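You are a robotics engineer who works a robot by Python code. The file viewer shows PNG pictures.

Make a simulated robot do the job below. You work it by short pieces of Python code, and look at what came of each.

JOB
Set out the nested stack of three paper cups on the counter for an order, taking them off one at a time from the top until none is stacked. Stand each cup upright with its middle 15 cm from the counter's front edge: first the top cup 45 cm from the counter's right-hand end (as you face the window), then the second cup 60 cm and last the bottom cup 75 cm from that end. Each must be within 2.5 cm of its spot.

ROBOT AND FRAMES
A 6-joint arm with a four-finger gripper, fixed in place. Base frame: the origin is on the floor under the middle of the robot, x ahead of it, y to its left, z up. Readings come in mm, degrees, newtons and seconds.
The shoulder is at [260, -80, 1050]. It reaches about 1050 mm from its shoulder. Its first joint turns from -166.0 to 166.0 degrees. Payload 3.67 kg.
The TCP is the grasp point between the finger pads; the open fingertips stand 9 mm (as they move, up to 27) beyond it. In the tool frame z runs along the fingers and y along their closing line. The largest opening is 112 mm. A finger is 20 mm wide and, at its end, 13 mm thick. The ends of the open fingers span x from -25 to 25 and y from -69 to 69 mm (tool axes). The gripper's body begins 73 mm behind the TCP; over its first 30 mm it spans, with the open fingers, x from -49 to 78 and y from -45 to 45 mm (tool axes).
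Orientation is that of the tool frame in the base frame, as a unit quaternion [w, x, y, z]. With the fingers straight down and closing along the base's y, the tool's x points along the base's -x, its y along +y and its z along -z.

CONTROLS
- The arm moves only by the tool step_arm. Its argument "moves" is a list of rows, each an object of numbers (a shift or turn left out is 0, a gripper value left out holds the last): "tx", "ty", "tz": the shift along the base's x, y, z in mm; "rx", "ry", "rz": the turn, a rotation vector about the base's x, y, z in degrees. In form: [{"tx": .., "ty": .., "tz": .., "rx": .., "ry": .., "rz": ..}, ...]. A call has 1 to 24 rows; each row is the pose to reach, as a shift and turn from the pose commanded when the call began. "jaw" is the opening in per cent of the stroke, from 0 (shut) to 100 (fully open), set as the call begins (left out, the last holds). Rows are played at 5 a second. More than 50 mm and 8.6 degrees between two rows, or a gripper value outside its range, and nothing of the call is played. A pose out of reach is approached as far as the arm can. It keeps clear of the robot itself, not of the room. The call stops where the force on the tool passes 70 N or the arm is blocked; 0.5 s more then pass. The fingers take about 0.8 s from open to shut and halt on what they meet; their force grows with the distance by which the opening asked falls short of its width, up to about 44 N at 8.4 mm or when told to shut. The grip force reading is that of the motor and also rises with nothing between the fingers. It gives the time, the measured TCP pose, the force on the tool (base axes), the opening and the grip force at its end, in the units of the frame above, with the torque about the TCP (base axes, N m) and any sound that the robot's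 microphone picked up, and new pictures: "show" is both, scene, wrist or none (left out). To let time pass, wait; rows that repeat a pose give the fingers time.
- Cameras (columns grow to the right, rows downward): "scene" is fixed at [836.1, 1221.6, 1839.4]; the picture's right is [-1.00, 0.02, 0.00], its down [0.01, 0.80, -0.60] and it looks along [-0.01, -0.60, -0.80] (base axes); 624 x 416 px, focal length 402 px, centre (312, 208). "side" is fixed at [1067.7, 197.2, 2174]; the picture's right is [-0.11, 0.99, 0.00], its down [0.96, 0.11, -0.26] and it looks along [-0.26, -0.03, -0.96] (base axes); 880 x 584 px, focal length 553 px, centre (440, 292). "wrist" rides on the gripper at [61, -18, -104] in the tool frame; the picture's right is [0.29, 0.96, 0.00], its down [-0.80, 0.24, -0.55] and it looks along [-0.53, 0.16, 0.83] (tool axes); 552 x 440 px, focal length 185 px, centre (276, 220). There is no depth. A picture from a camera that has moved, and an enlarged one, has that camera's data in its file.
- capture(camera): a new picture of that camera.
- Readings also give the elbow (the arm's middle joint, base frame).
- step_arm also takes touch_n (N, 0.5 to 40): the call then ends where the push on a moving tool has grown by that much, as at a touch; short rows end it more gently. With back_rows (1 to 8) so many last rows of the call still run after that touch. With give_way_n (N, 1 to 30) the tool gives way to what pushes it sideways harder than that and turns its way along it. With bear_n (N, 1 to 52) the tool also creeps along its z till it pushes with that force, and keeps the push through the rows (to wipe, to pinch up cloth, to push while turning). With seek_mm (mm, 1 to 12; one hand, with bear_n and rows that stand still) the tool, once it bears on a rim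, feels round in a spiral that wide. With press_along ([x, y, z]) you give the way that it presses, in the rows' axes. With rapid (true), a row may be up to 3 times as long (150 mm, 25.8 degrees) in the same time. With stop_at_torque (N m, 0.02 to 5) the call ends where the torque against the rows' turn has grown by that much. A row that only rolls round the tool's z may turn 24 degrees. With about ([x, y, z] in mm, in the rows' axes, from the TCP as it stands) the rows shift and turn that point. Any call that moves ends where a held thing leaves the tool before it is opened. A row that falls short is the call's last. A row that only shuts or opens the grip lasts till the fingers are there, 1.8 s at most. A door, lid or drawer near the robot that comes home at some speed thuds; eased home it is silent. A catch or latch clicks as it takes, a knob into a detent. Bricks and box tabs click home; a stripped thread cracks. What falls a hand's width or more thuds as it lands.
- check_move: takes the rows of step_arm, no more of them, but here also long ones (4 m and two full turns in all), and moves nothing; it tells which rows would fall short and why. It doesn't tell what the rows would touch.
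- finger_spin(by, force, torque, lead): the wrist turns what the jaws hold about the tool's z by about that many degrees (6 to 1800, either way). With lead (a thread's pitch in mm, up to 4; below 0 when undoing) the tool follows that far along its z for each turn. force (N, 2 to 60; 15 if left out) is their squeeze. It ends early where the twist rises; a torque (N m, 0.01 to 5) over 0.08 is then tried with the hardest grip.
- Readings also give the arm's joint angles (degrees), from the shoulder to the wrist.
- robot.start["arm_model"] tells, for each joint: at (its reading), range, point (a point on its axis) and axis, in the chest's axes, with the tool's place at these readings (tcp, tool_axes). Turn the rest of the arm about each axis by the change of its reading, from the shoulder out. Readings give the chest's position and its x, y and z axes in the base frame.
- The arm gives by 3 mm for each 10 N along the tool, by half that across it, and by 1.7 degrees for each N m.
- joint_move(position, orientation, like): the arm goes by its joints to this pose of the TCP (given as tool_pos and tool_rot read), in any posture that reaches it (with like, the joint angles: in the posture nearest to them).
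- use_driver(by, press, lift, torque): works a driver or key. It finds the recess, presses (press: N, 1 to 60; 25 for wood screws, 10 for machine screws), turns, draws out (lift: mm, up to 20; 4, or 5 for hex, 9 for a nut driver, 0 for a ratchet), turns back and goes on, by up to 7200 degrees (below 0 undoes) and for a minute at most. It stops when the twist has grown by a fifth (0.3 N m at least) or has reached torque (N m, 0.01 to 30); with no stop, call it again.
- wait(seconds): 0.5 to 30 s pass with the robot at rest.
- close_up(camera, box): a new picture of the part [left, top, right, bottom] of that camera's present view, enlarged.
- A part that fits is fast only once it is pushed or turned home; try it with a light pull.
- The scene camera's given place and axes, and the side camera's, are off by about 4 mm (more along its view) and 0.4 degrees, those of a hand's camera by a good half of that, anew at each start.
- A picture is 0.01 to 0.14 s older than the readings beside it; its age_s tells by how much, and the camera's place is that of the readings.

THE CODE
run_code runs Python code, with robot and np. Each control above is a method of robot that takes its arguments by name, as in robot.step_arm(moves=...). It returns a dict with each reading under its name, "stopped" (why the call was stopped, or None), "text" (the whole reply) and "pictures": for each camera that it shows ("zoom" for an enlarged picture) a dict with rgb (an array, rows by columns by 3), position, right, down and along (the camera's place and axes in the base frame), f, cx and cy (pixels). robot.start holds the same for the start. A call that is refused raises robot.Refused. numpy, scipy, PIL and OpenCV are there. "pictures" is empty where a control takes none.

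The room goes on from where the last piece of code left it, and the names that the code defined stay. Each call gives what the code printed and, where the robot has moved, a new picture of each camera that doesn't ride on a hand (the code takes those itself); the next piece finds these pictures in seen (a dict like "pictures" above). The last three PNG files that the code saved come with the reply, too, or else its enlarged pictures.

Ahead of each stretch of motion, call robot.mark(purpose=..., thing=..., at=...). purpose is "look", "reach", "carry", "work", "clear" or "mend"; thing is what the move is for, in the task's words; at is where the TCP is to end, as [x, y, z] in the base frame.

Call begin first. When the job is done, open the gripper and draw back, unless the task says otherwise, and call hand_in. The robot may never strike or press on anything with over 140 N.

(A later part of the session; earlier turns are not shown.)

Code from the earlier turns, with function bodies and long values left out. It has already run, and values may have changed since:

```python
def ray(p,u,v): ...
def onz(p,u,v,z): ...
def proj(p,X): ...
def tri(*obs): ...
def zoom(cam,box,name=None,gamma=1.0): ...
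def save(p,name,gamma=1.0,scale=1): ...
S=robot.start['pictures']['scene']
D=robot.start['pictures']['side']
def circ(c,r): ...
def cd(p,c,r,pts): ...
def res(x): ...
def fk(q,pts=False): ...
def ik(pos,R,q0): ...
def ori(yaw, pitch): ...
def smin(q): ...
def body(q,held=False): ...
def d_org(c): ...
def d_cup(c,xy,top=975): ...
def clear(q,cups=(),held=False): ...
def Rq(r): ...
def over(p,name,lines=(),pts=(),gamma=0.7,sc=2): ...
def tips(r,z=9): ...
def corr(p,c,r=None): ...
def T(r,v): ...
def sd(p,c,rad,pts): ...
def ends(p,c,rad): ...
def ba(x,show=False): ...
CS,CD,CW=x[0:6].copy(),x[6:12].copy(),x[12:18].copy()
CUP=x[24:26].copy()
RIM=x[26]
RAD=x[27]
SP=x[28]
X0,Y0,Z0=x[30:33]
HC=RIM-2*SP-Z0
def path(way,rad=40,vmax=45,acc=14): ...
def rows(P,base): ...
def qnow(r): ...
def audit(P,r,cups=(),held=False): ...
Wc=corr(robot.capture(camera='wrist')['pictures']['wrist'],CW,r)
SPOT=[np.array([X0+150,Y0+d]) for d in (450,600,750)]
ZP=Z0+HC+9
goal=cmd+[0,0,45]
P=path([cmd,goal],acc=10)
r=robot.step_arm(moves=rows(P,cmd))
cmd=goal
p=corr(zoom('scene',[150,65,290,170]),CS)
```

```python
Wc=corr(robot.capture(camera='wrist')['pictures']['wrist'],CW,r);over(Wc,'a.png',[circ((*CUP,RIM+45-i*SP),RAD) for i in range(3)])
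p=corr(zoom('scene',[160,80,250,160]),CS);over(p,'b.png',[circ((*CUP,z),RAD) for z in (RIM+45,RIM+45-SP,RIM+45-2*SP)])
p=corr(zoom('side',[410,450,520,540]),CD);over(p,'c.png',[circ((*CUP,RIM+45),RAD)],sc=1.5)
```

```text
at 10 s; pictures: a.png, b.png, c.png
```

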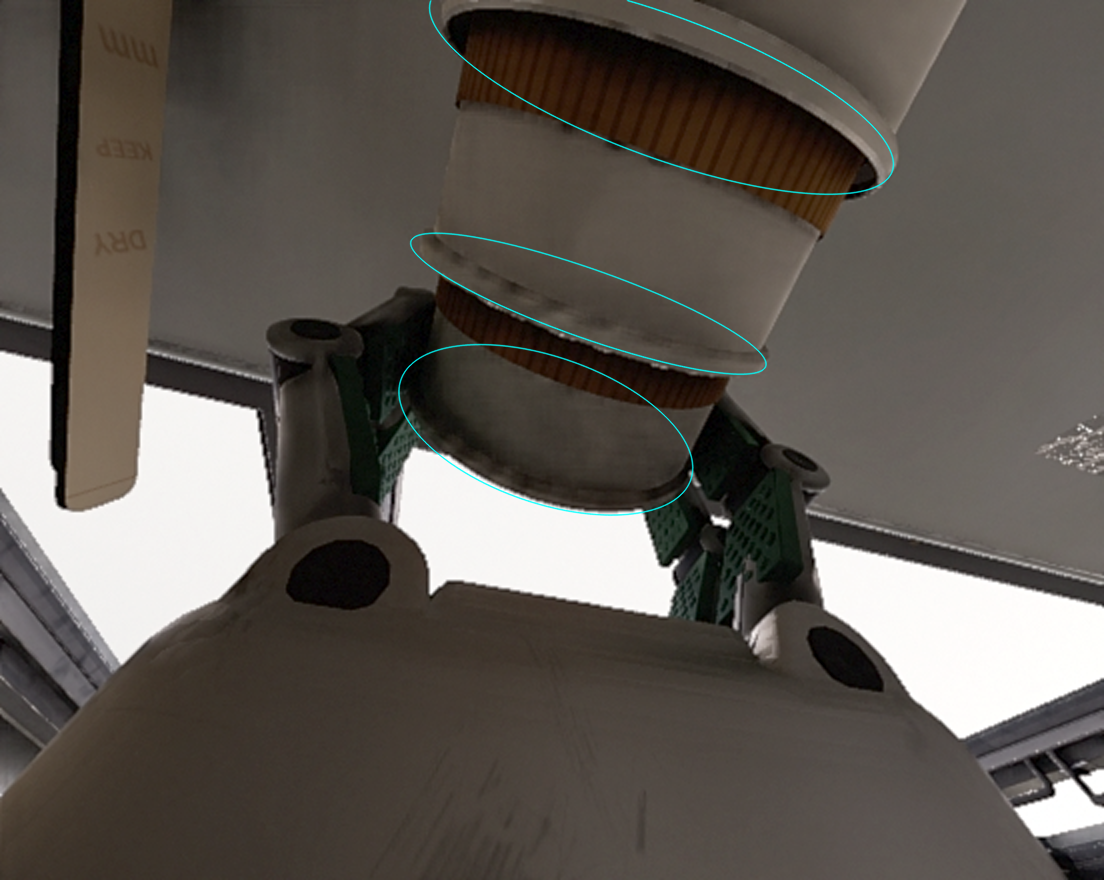

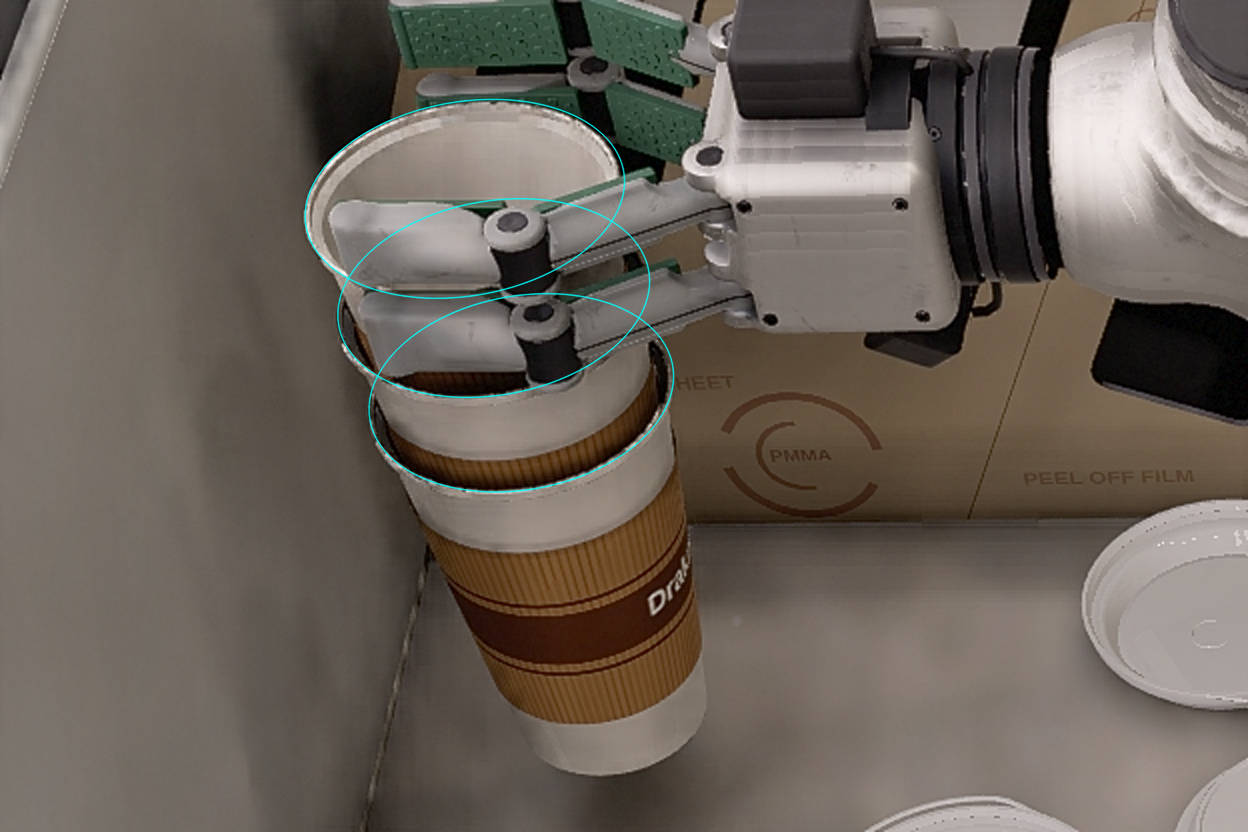

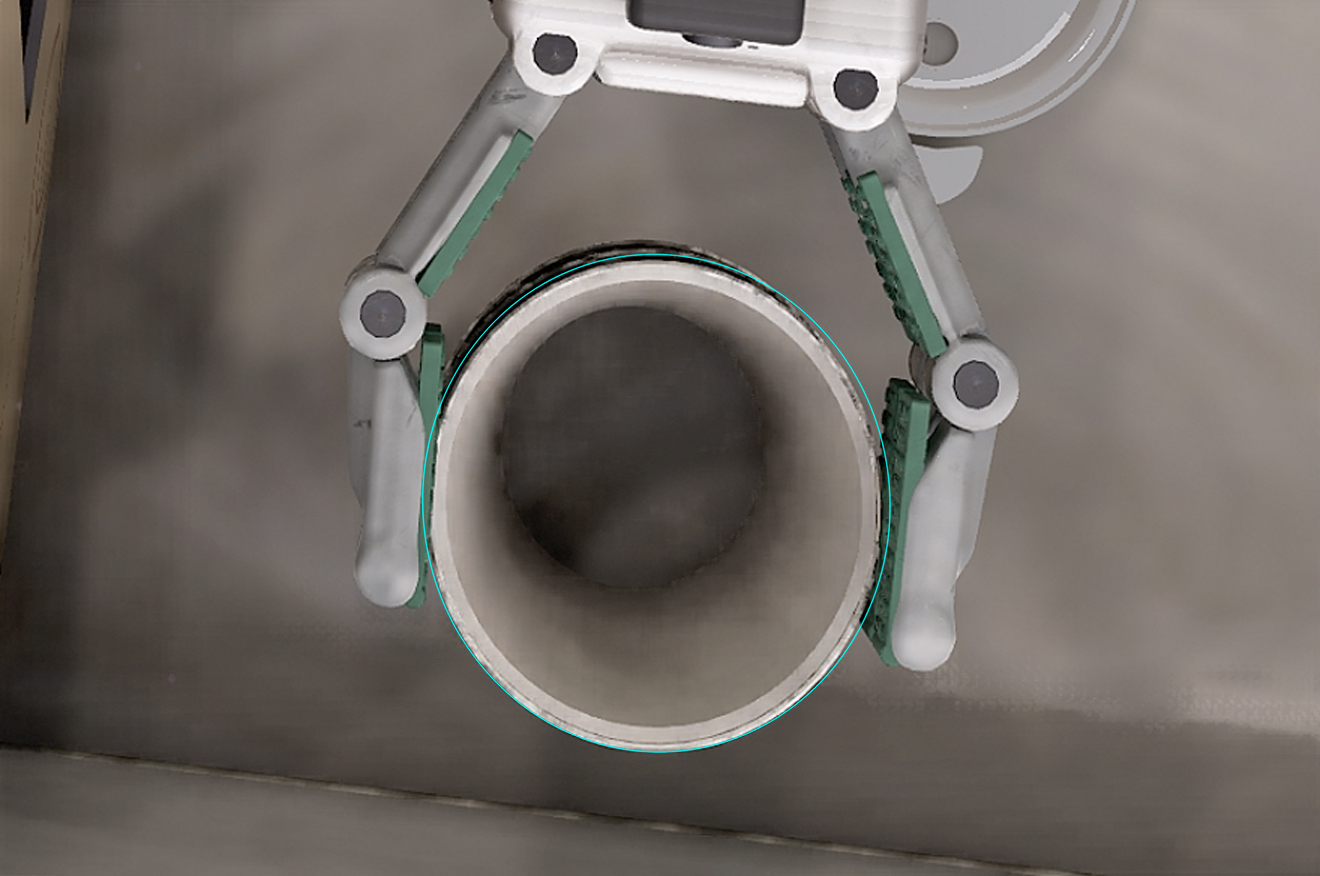

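```python
G1=np.r_[CUP,RIM+9]
goal=G1+[0,0,7]
robot.mark(purpose='mend',thing='top cup',at=goal.tolist())
r=robot.step_arm(moves=rows([goal],cmd));cmd=goal.copy();print(r['text'])
Wa=robot.close_up(camera='wrist',box=[190,0,470,270])['pictures']['zoom']
r=robot.wait(seconds=4);print(r['text'])
Wb=robot.close_up(camera='wrist',box=[190,0,470,270])['pictures']['zoom']
save(np.hstack([Wa['rgb'],Wb['rgb']]),'a.png',0.6,1.3)
def look_stack(name='b.png'):
    p=corr(zoom('scene',[160,85,250,170]),CS);over(p,name,[circ((*CUP,z),RAD) for z in (RIM,RIM-SP,RIM-2*SP)]+[circ((*CUP,Z0),29.5)]);return p
look_stack();
```

```text
t: 10.7
tool_pos: [1157.9, 250.2, 1070.6]
tool_rot: [0.706, 0.0, 0.708, 0.0]
wrist_force: [0.3, -0.2, -0.2]
torque: [0.0, 0.0, 0.05]
width: 83.2
grasp_force: 3.4
joint angles: [-29.3, 61.0, 0.0, 49.0, 58.6, -34.9, -53.3]
elbow: [598.6, 112.8, 1222.4]
joints allow a turn about the tool's z of: [220.0, -120.0]
chest position: [262.4, -0.4, 1047.7]
chest axes: [[1.0, -0.0001, -0.0019], [0.0001, 1.0, -0.0006], [0.0019, 0.0006, 1.0]]
t: 14.7
tool_pos: [1160.1, 250.4, 1070.7]
tool_rot: [0.707, -0.001, 0.707, 0.0]
wrist_force: [1.4, 0.9, -0.8]
mean force: [-0.11, 0.05, -0.14]
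torque: [0.01, -0.04, -0.02]
width: 77.9
grasp_force: 23.5
joint angles: [-29.3, 61.2, 0.0, 48.8, 58.5, -35.0, -53.4]
elbow: [599.2, 107.8, 1219.1]
chest position: [262.4, -0.4, 1047.7]
chest axes: [[1.0, 0.0, -0.0019], [0.0, 1.0, -0.0007], [0.0019, 0.0007, 1.0]]
at 15 s; pictures: scene, side, a.png, b.png
```

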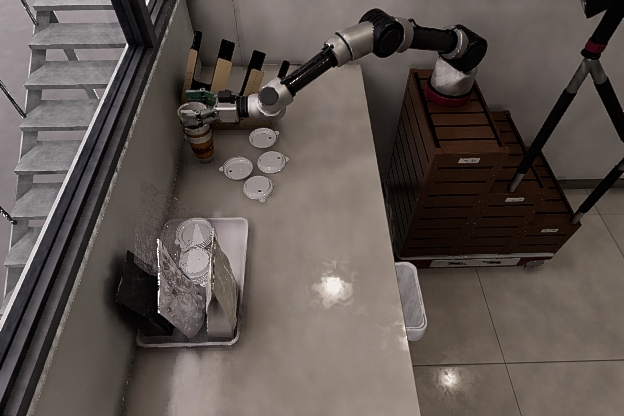

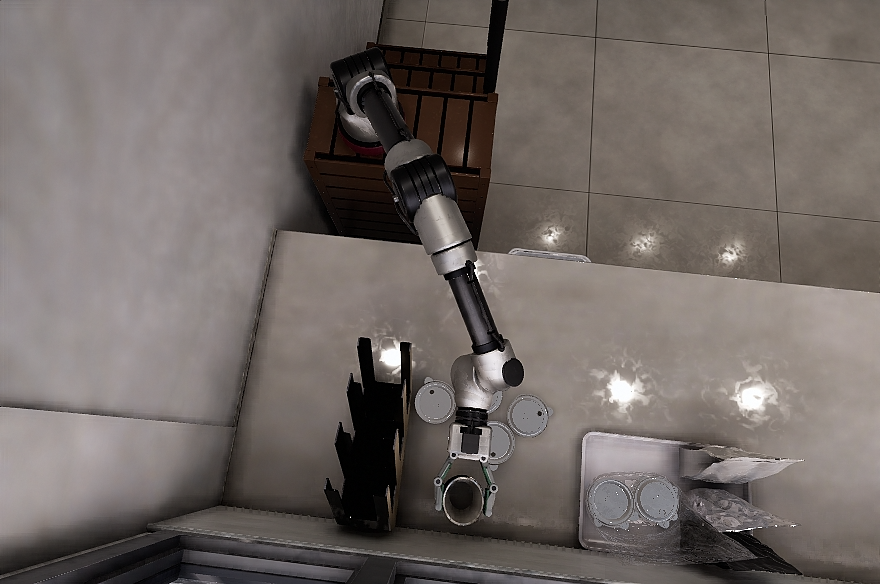

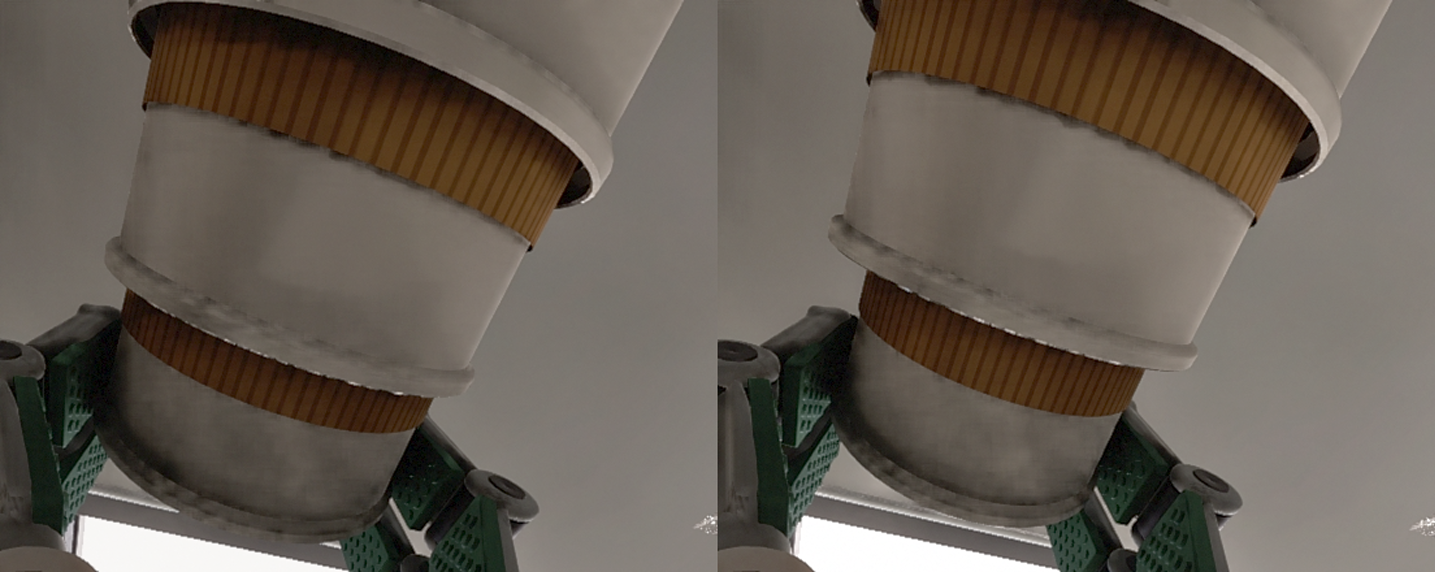

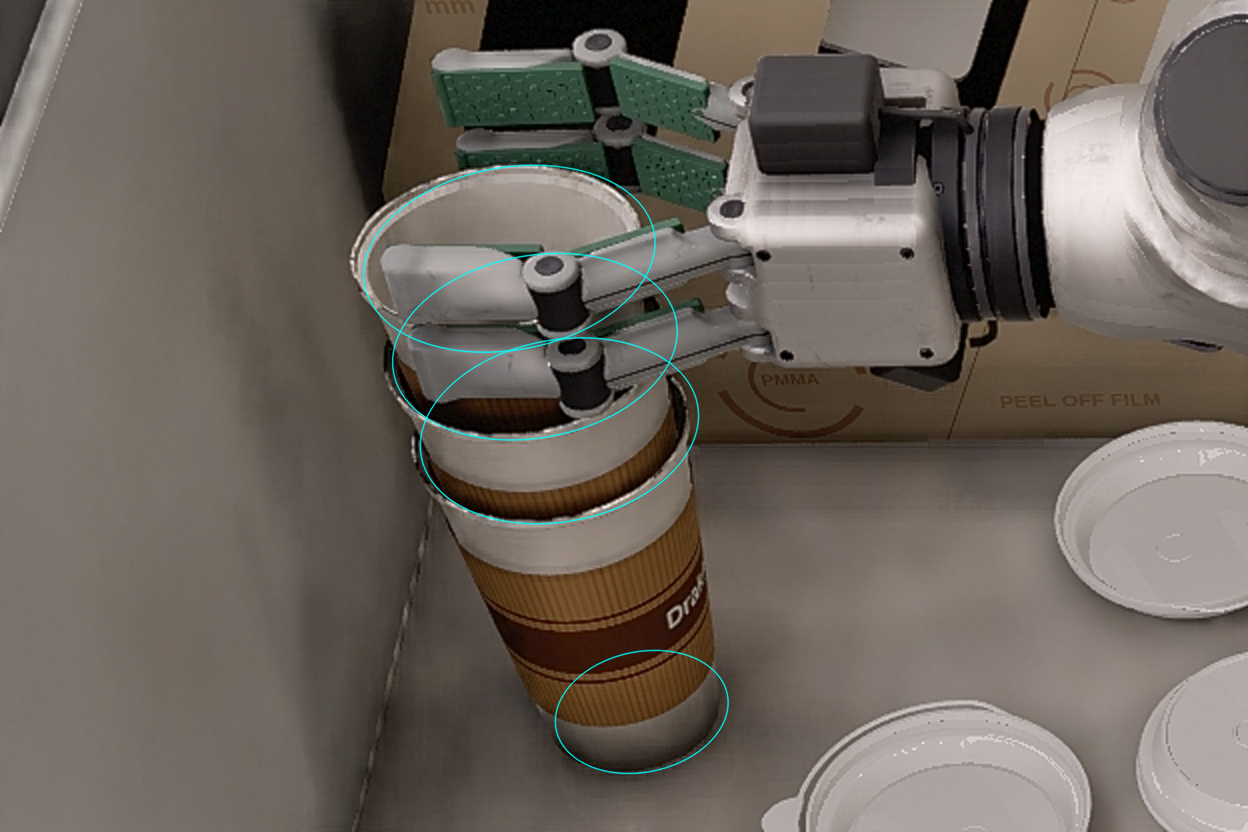

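```python
p=corr(zoom('side',[410,450,520,540]),CD);over(p,'c.png',[circ((*CUP,RIM+2),RAD)],sc=1.5)
c=robot.capture(camera='wrist');print(c['text'])
Wc=corr(c['pictures']['wrist'],CW,r);over(Wc,'a.png',[circ((*CUP,RIM-i*SP),RAD) for i in range(3)])
p=corr(zoom('scene',[175,120,235,170]),CS);over(p,'b.png',[circ((*CUP,Z0),29.5)],gamma=0.55)
```

```text
taken
at 15 s; pictures: c.png, a.png, b.png
```

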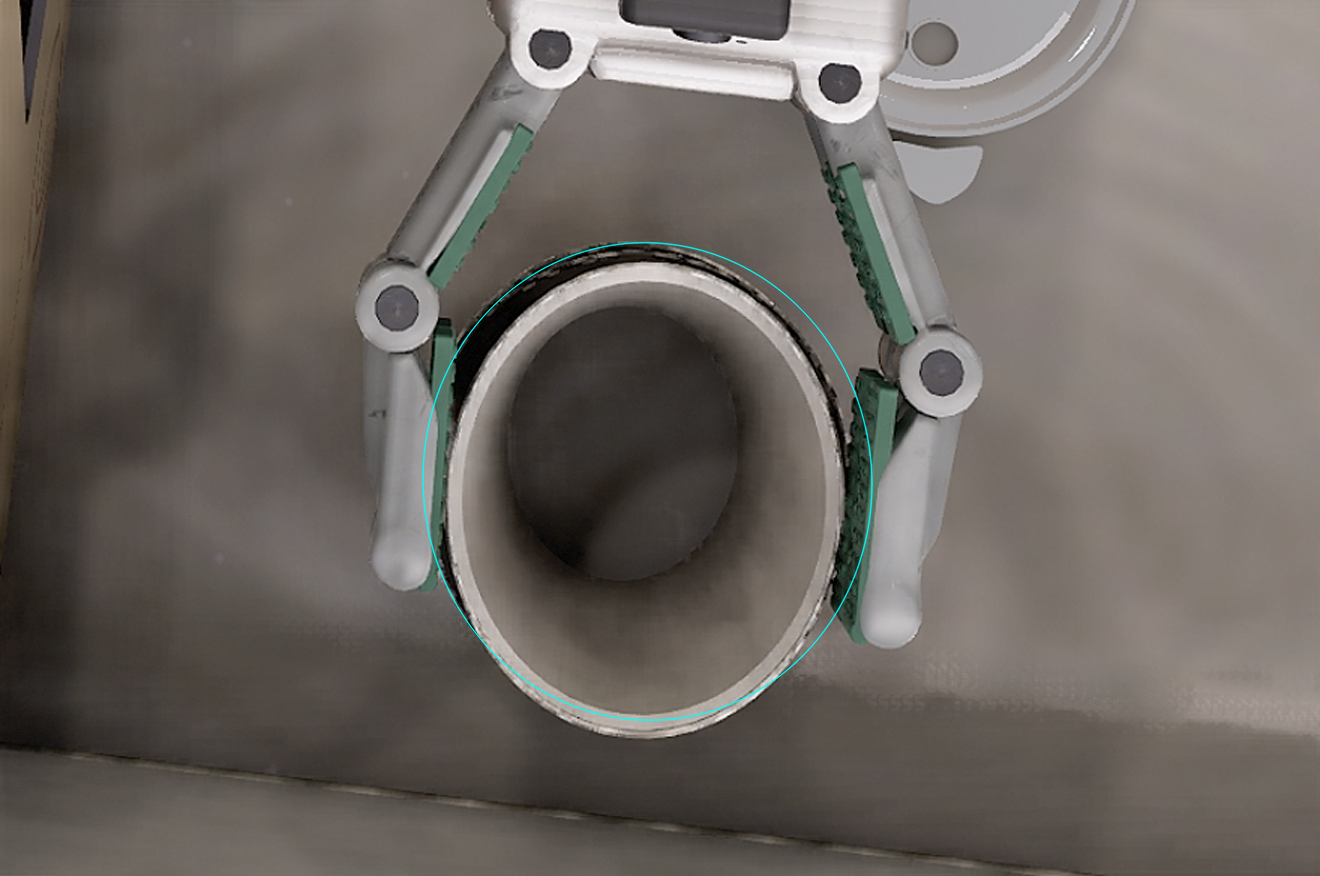

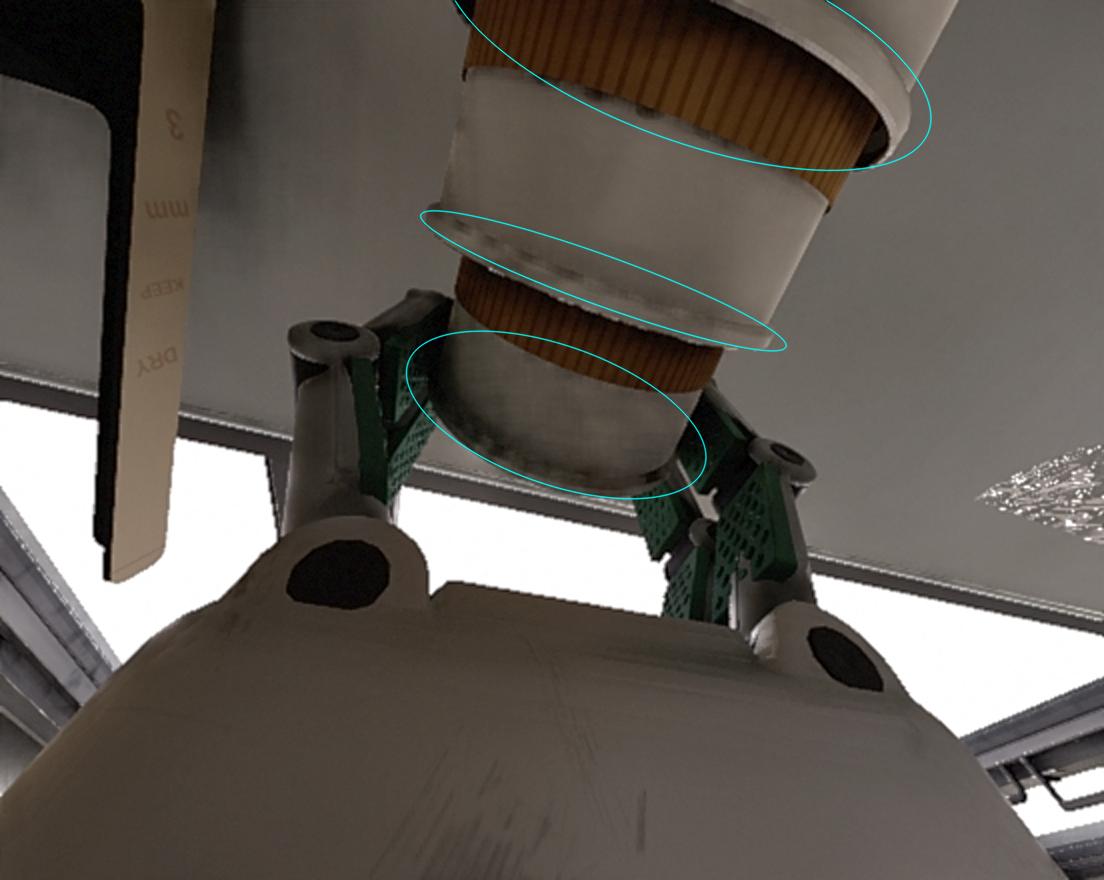

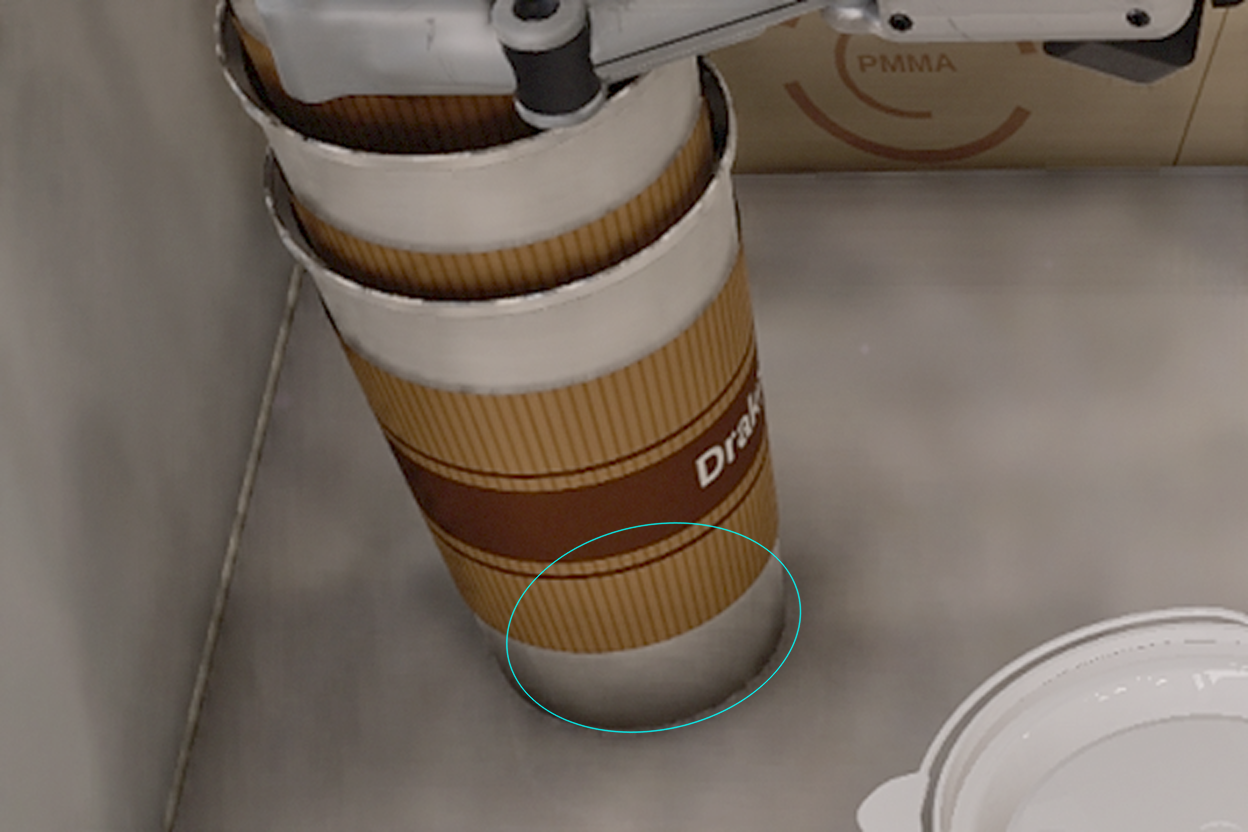

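```python
robot.mark(purpose='carry',thing='top cup',at=[*SPOT[0],ZP])
goal=cmd+[0,0,20];P=path([cmd,goal],acc=6)
r=robot.step_arm(moves=rows(P,cmd));cmd=goal.copy();print(len(P),r['text'])
look_stack('b.png')
Wc=corr(robot.capture(camera='wrist')['pictures']['wrist'],CW,r);over(Wc,'a.png',[circ((*CUP,RIM-i*SP),RAD) for i in range(3)])
```

```text
4 t: 15.4
tool_pos: [1159.5, 250.4, 1076.4]
tool_rot: [0.707, -0.001, 0.707, -0.002]
wrist_force: [-0.3, 0.7, -0.1]
torque: [0.03, -0.01, 0.01]
width: 82.1
grasp_force: 1.5
joint angles: [-29.2, 60.9, 0.0, 48.4, 59.3, -34.7, -54.4]
elbow: [599.2, 111.2, 1218.6]
joints allow a turn about the tool's z of: [220.0, -110.0]
chest position: [262.4, -0.4, 1047.7]
chest axes: [[1.0, 0.0, -0.0019], [0.0, 1.0, -0.0006], [0.0019, 0.0006, 1.0]]
stopped in row 2: the held thing left the tool; the commanded pose is now the measured one
at 15 s; pictures: scene, side, b.png, a.png
```

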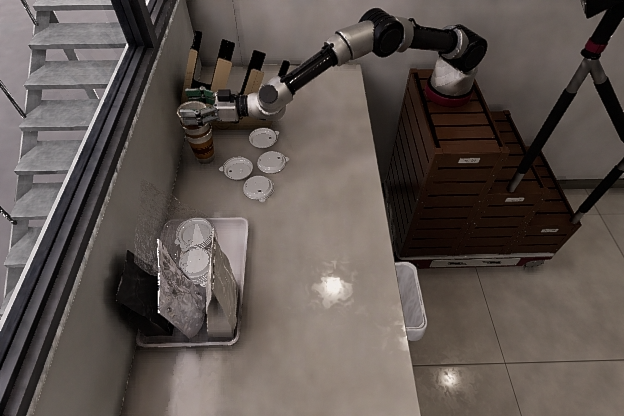

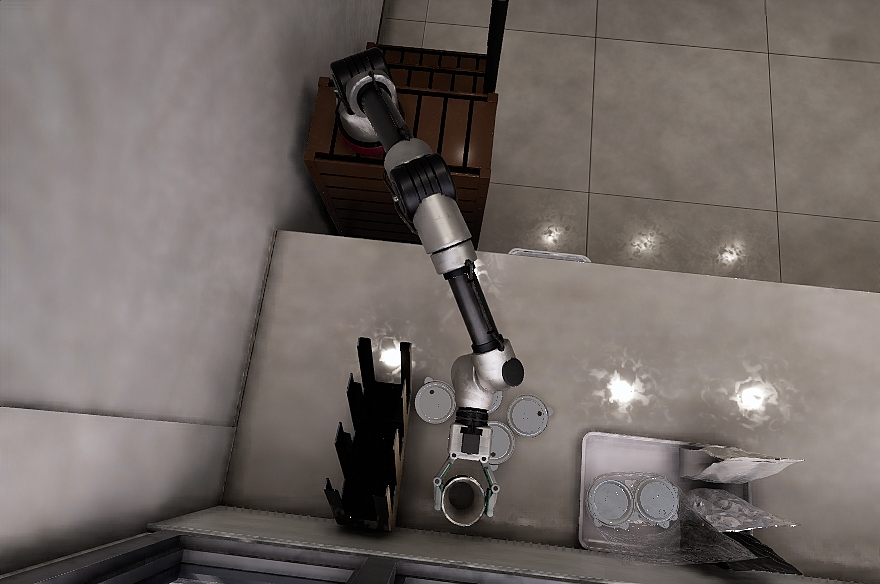

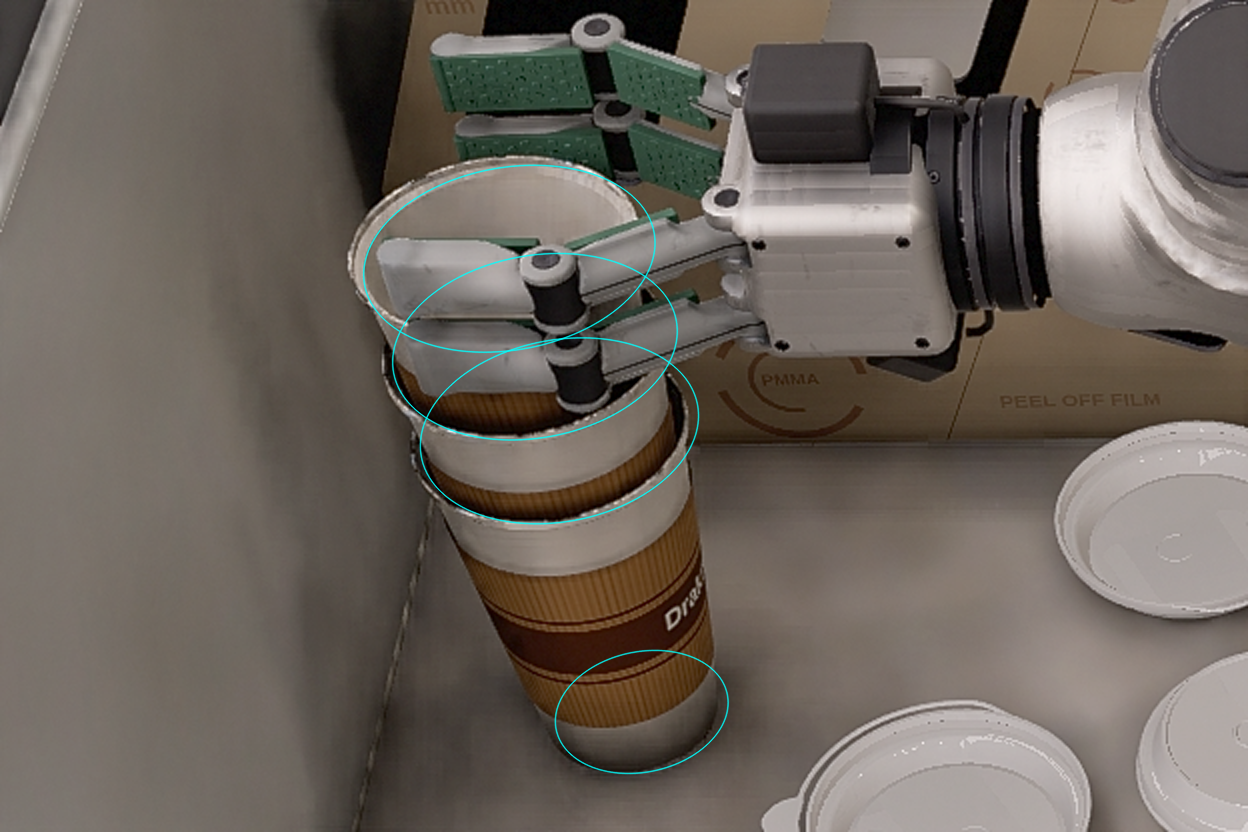

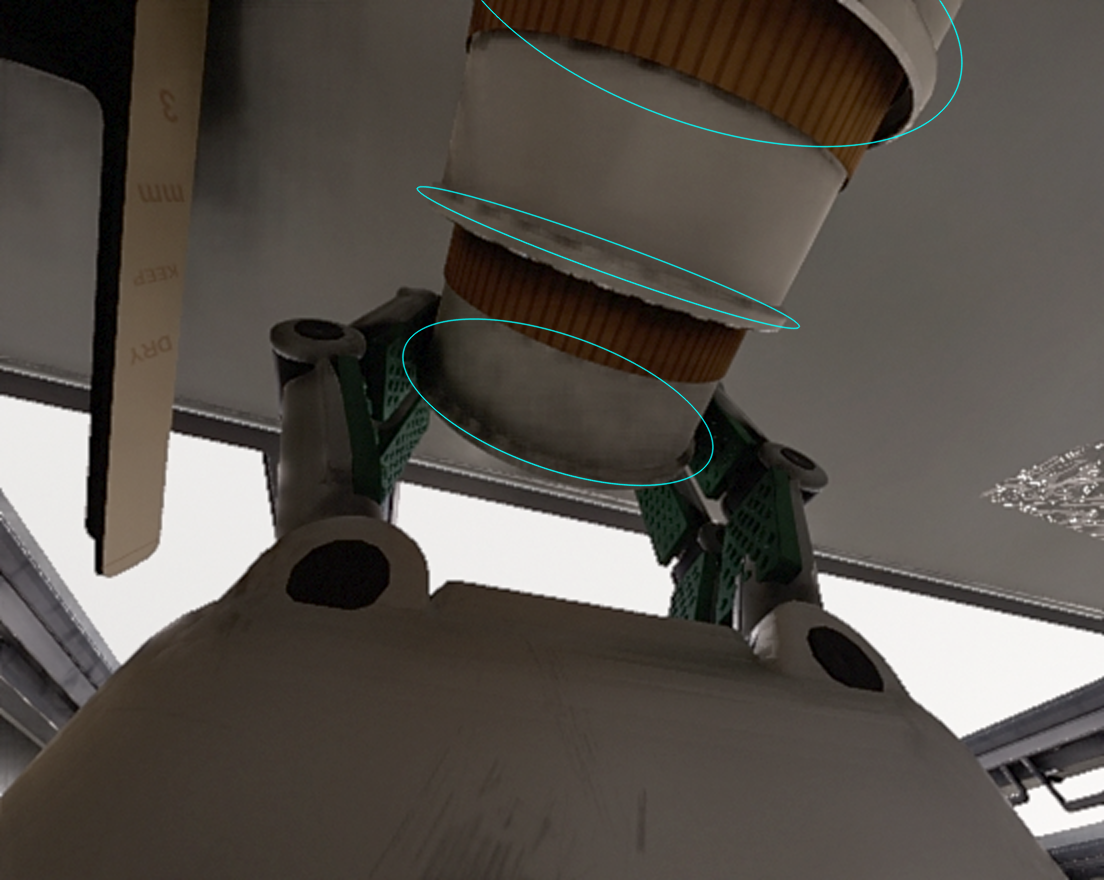

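```python
cmd=np.array(r['tool_pos'])
pD=corr(zoom('side',[410,450,520,540]),CD);over(pD,'c.png',[circ((*CUP,RIM+3),RAD)],sc=1.5)
pW=corr(zoom('wrist',[170,90,400,290]),CW,r);over(pW,'a.png',gamma=0.45)
pS=corr(zoom('scene',[170,85,225,135]),CS);over(pS,'b.png',gamma=0.65)
```

```text
at 15 s; pictures: c.png, a.png, b.png
```

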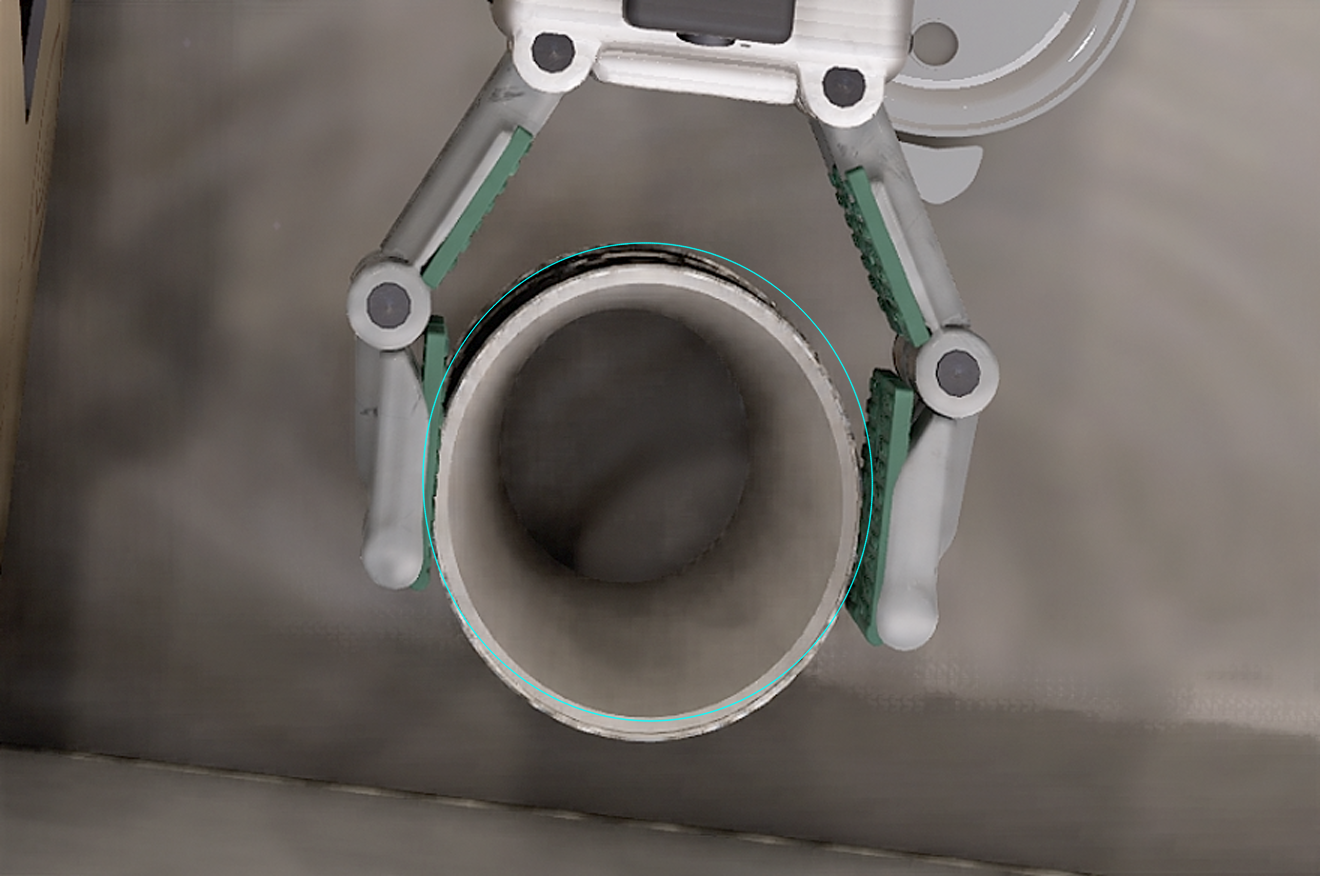

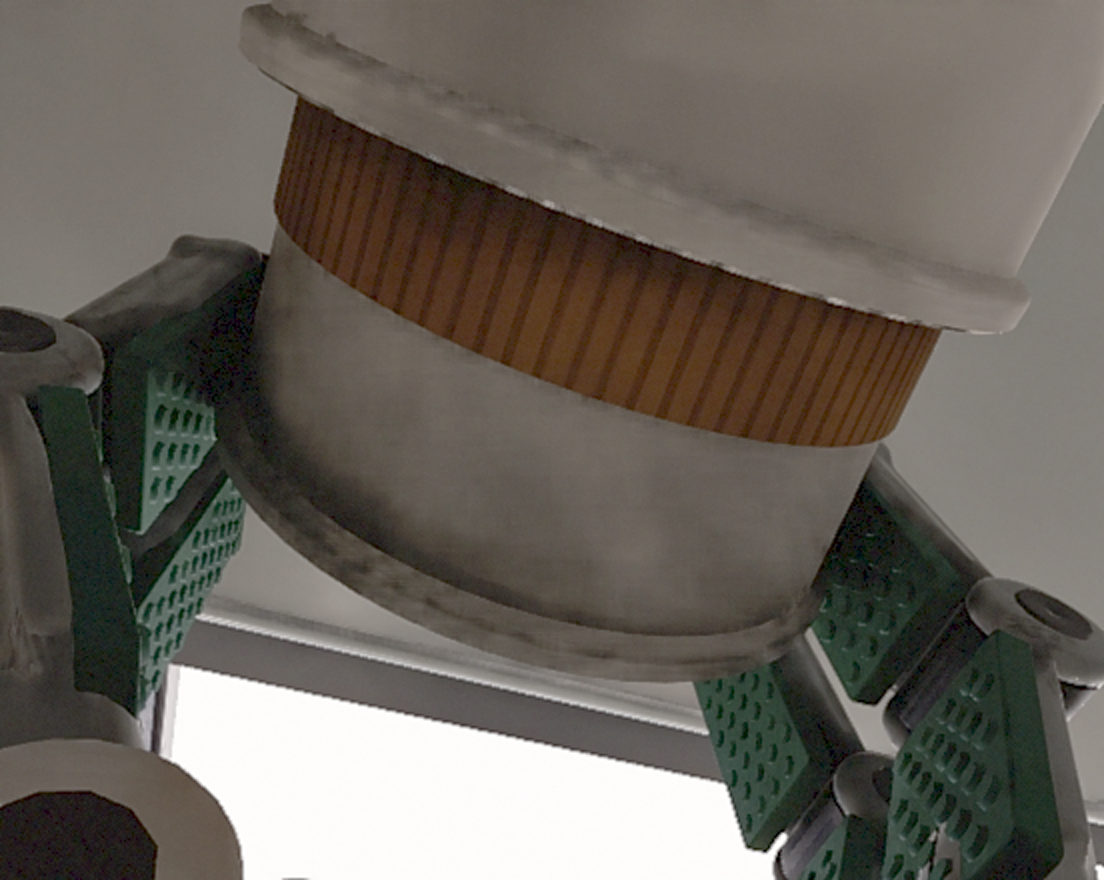

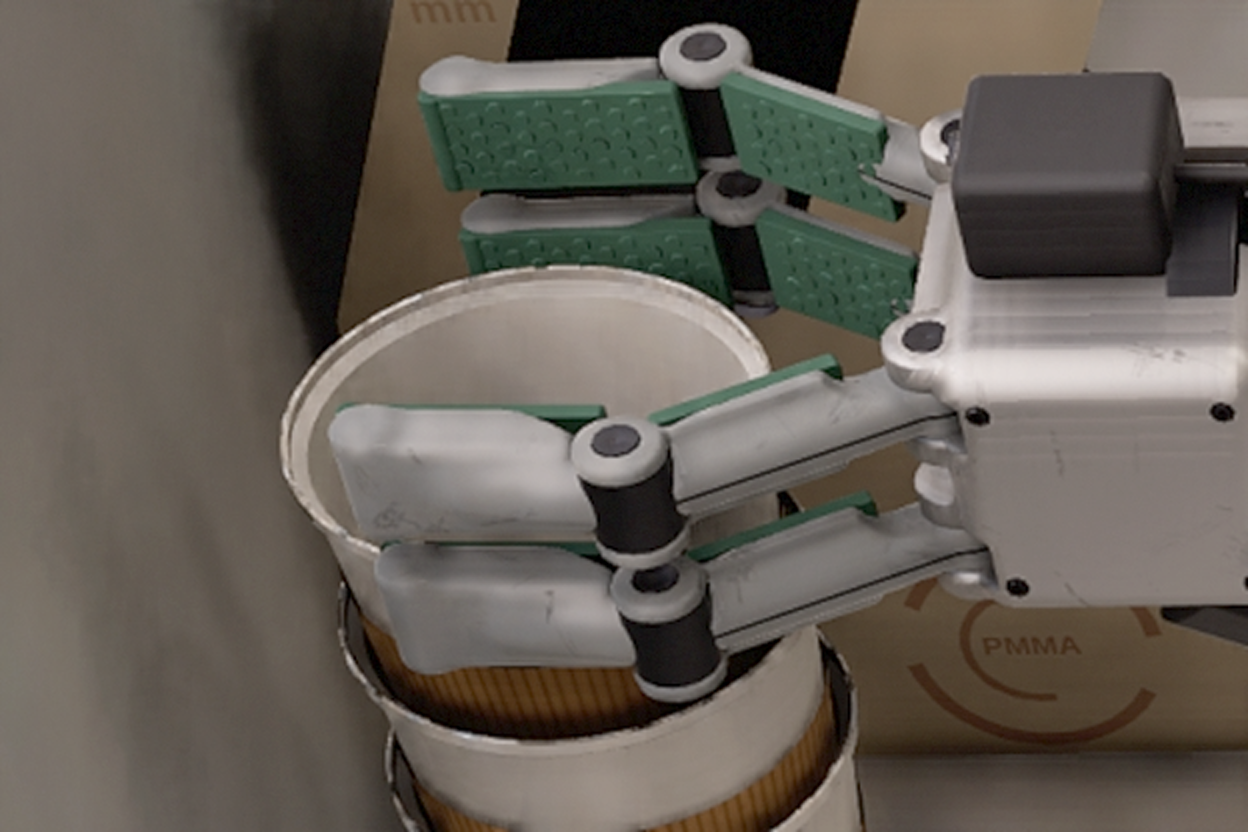

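```python
r=robot.step_arm(moves=[{}],jaw=70);print(r['width'],r['grasp_force'],r['stopped'])
goal=cmd+[-1,0,25];P=path([cmd,goal],acc=7)
r=robot.step_arm(moves=rows(P,cmd));cmd=goal.copy();print(len(P),r['text'])
look_stack('b.png');
```

```text
78.3 3.1 None
4 t: 17.2
tool_pos: [1157.9, 251.1, 1100.3]
tool_rot: [0.706, -0.002, 0.708, -0.001]
wrist_force: [-0.2, 0.7, -0.7]
torque: [0.0, -0.02, 0.03]
width: 78.3
grasp_force: 1.2
joint angles: [-29.0, 59.0, 0.0, 47.9, 62.3, -33.3, -58.1]
elbow: [597.7, 105.2, 1234.8]
joints allow a turn about the tool's z of: [230.0, -110.0]
chest position: [262.4, -0.4, 1047.7]
chest axes: [[1.0, 0.0, -0.0019], [0.0, 1.0, -0.0006], [0.0019, 0.0006, 1.0]]
at 17 s; pictures: scene, side, b.png
```

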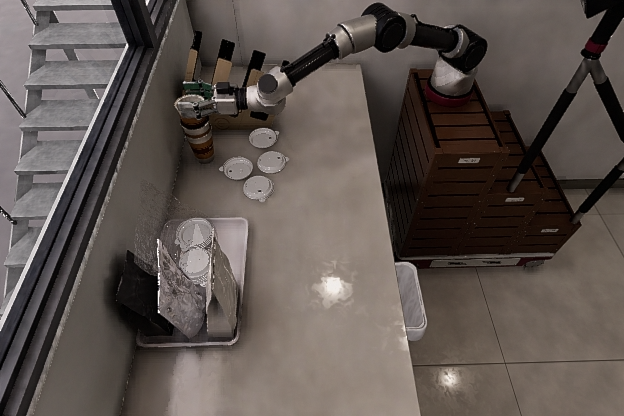

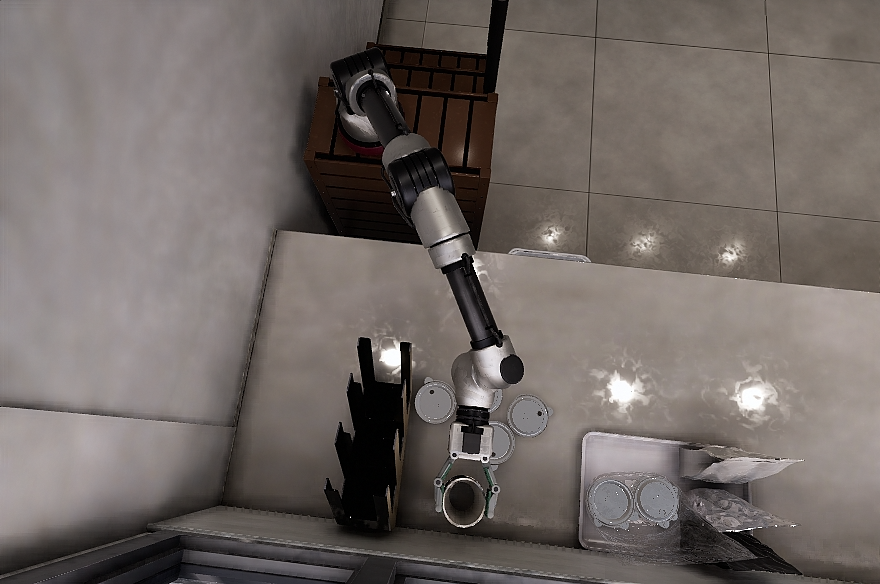

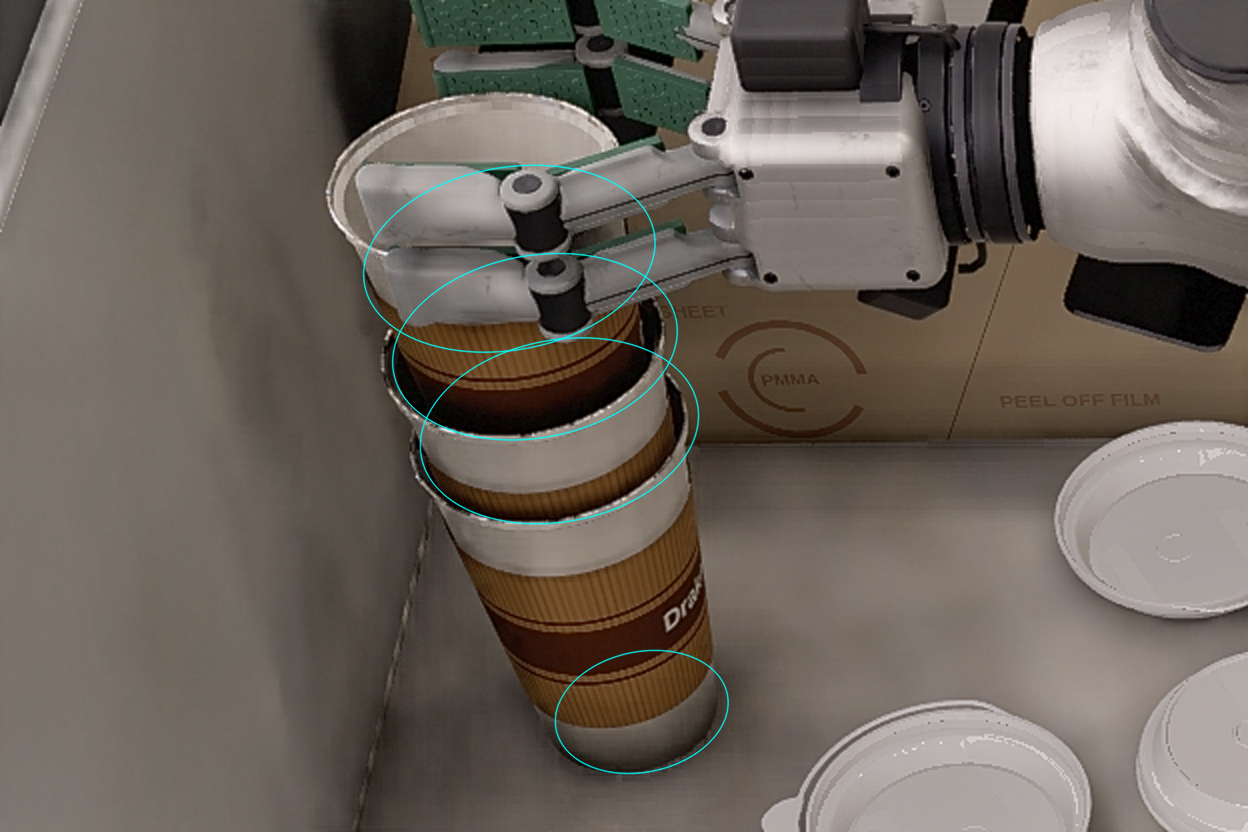

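```python
goal=np.array([SPOT[0][0]-4,SPOT[0][1],Z0+HC+14.5+8])
P=path([cmd,[cmd[0],cmd[1],1208],[840,250,1125],[goal[0],goal[1],1075],goal],[42,70,45],vmax=42,acc=10)
print(len(P),audit(P,r,held=True));print(P)
ck=robot.check_move(moves=rows(P,cmd))['text'];print(ck)
assert 'every row' in ck
r=robot.step_arm(moves=rows(P,cmd));cmd=goal.copy() if not r['stopped'] else np.array(r['tool_pos']);print(r['text'])
SC=corr(S,CS);DC=corr(D,CD)
def view(cam,X,hw,name,lines=(),pts=(),gamma=0.7):
    base,c=(SC,CS) if cam=='scene' else (DC,CD)
    u,v=proj(base,X);p=corr(zoom(cam,[int(u-hw*1.5),int(v-hw),int(u+hw*1.5),int(v+hw)]),c)
    over(p,name,lines,pts,gamma,2 if cam=='scene' else 1.5);return p
def cupl(xy,dz=0): return [circ((*xy,Z0+dz),29.5),circ((*xy,Z0+HC+dz),RAD)]
view('scene',[*SPOT[0],940],42,'a.png',cupl(SPOT[0],8));view('side',[*SPOT[0],960],55,'b.png',cupl(SPOT[0],8));
```

```text
19 [ 46 379   0]
[[1158.5  250.4 1106.3]
 [1158.5  250.4 1121. ]
 [1158.5  250.4 1145.5]
 [1157.1  250.4 1179.7]
 [1126.   250.4 1199.1]
 [1086.   250.3 1189.1]
 [1046.2  250.3 1178.7]
 [1006.3  250.2 1168.3]
 [ 966.5  250.2 1158. ]
 [ 926.6  250.1 1147.6]
 [ 886.9  249.1 1137. ]
 [ 848.2  241.9 1124.9]
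 [ 812.1  227.5 1111.5]
 [ 779.5  206.9 1097.3]
 [ 749.1  185.2 1080.2]
 [ 733.3  174.  1052.6]
 [ 730.7  172.1 1028.4]
 [ 730.7  172.1 1013.7]
 [ 730.7  172.1 1008.8]]
every row is in reach
t: 21.4
tool_pos: [729.7, 171.5, 1008.8]
tool_rot: [0.707, -0.002, 0.708, -0.002]
wrist_force: [0.0, 0.0, -0.5]
torque: [-0.02, 0.01, -0.04]
width: 78.3
grasp_force: 1.8
joint angles: [-53.9, 33.8, 0.0, 132.8, 54.7, -82.2, -11.2]
elbow: [419.7, 136.2, 1381.1]
joints allow a turn about the tool's z of: [180.0, -160.0]
chest position: [261.9, -0.5, 1047.9]
chest axes: [[1.0, -0.0001, -0.0014], [0.0001, 1.0, -0.0006], [0.0014, 0.0006, 1.0]]
at 21 s; pictures: scene, side, a.png, b.png
```

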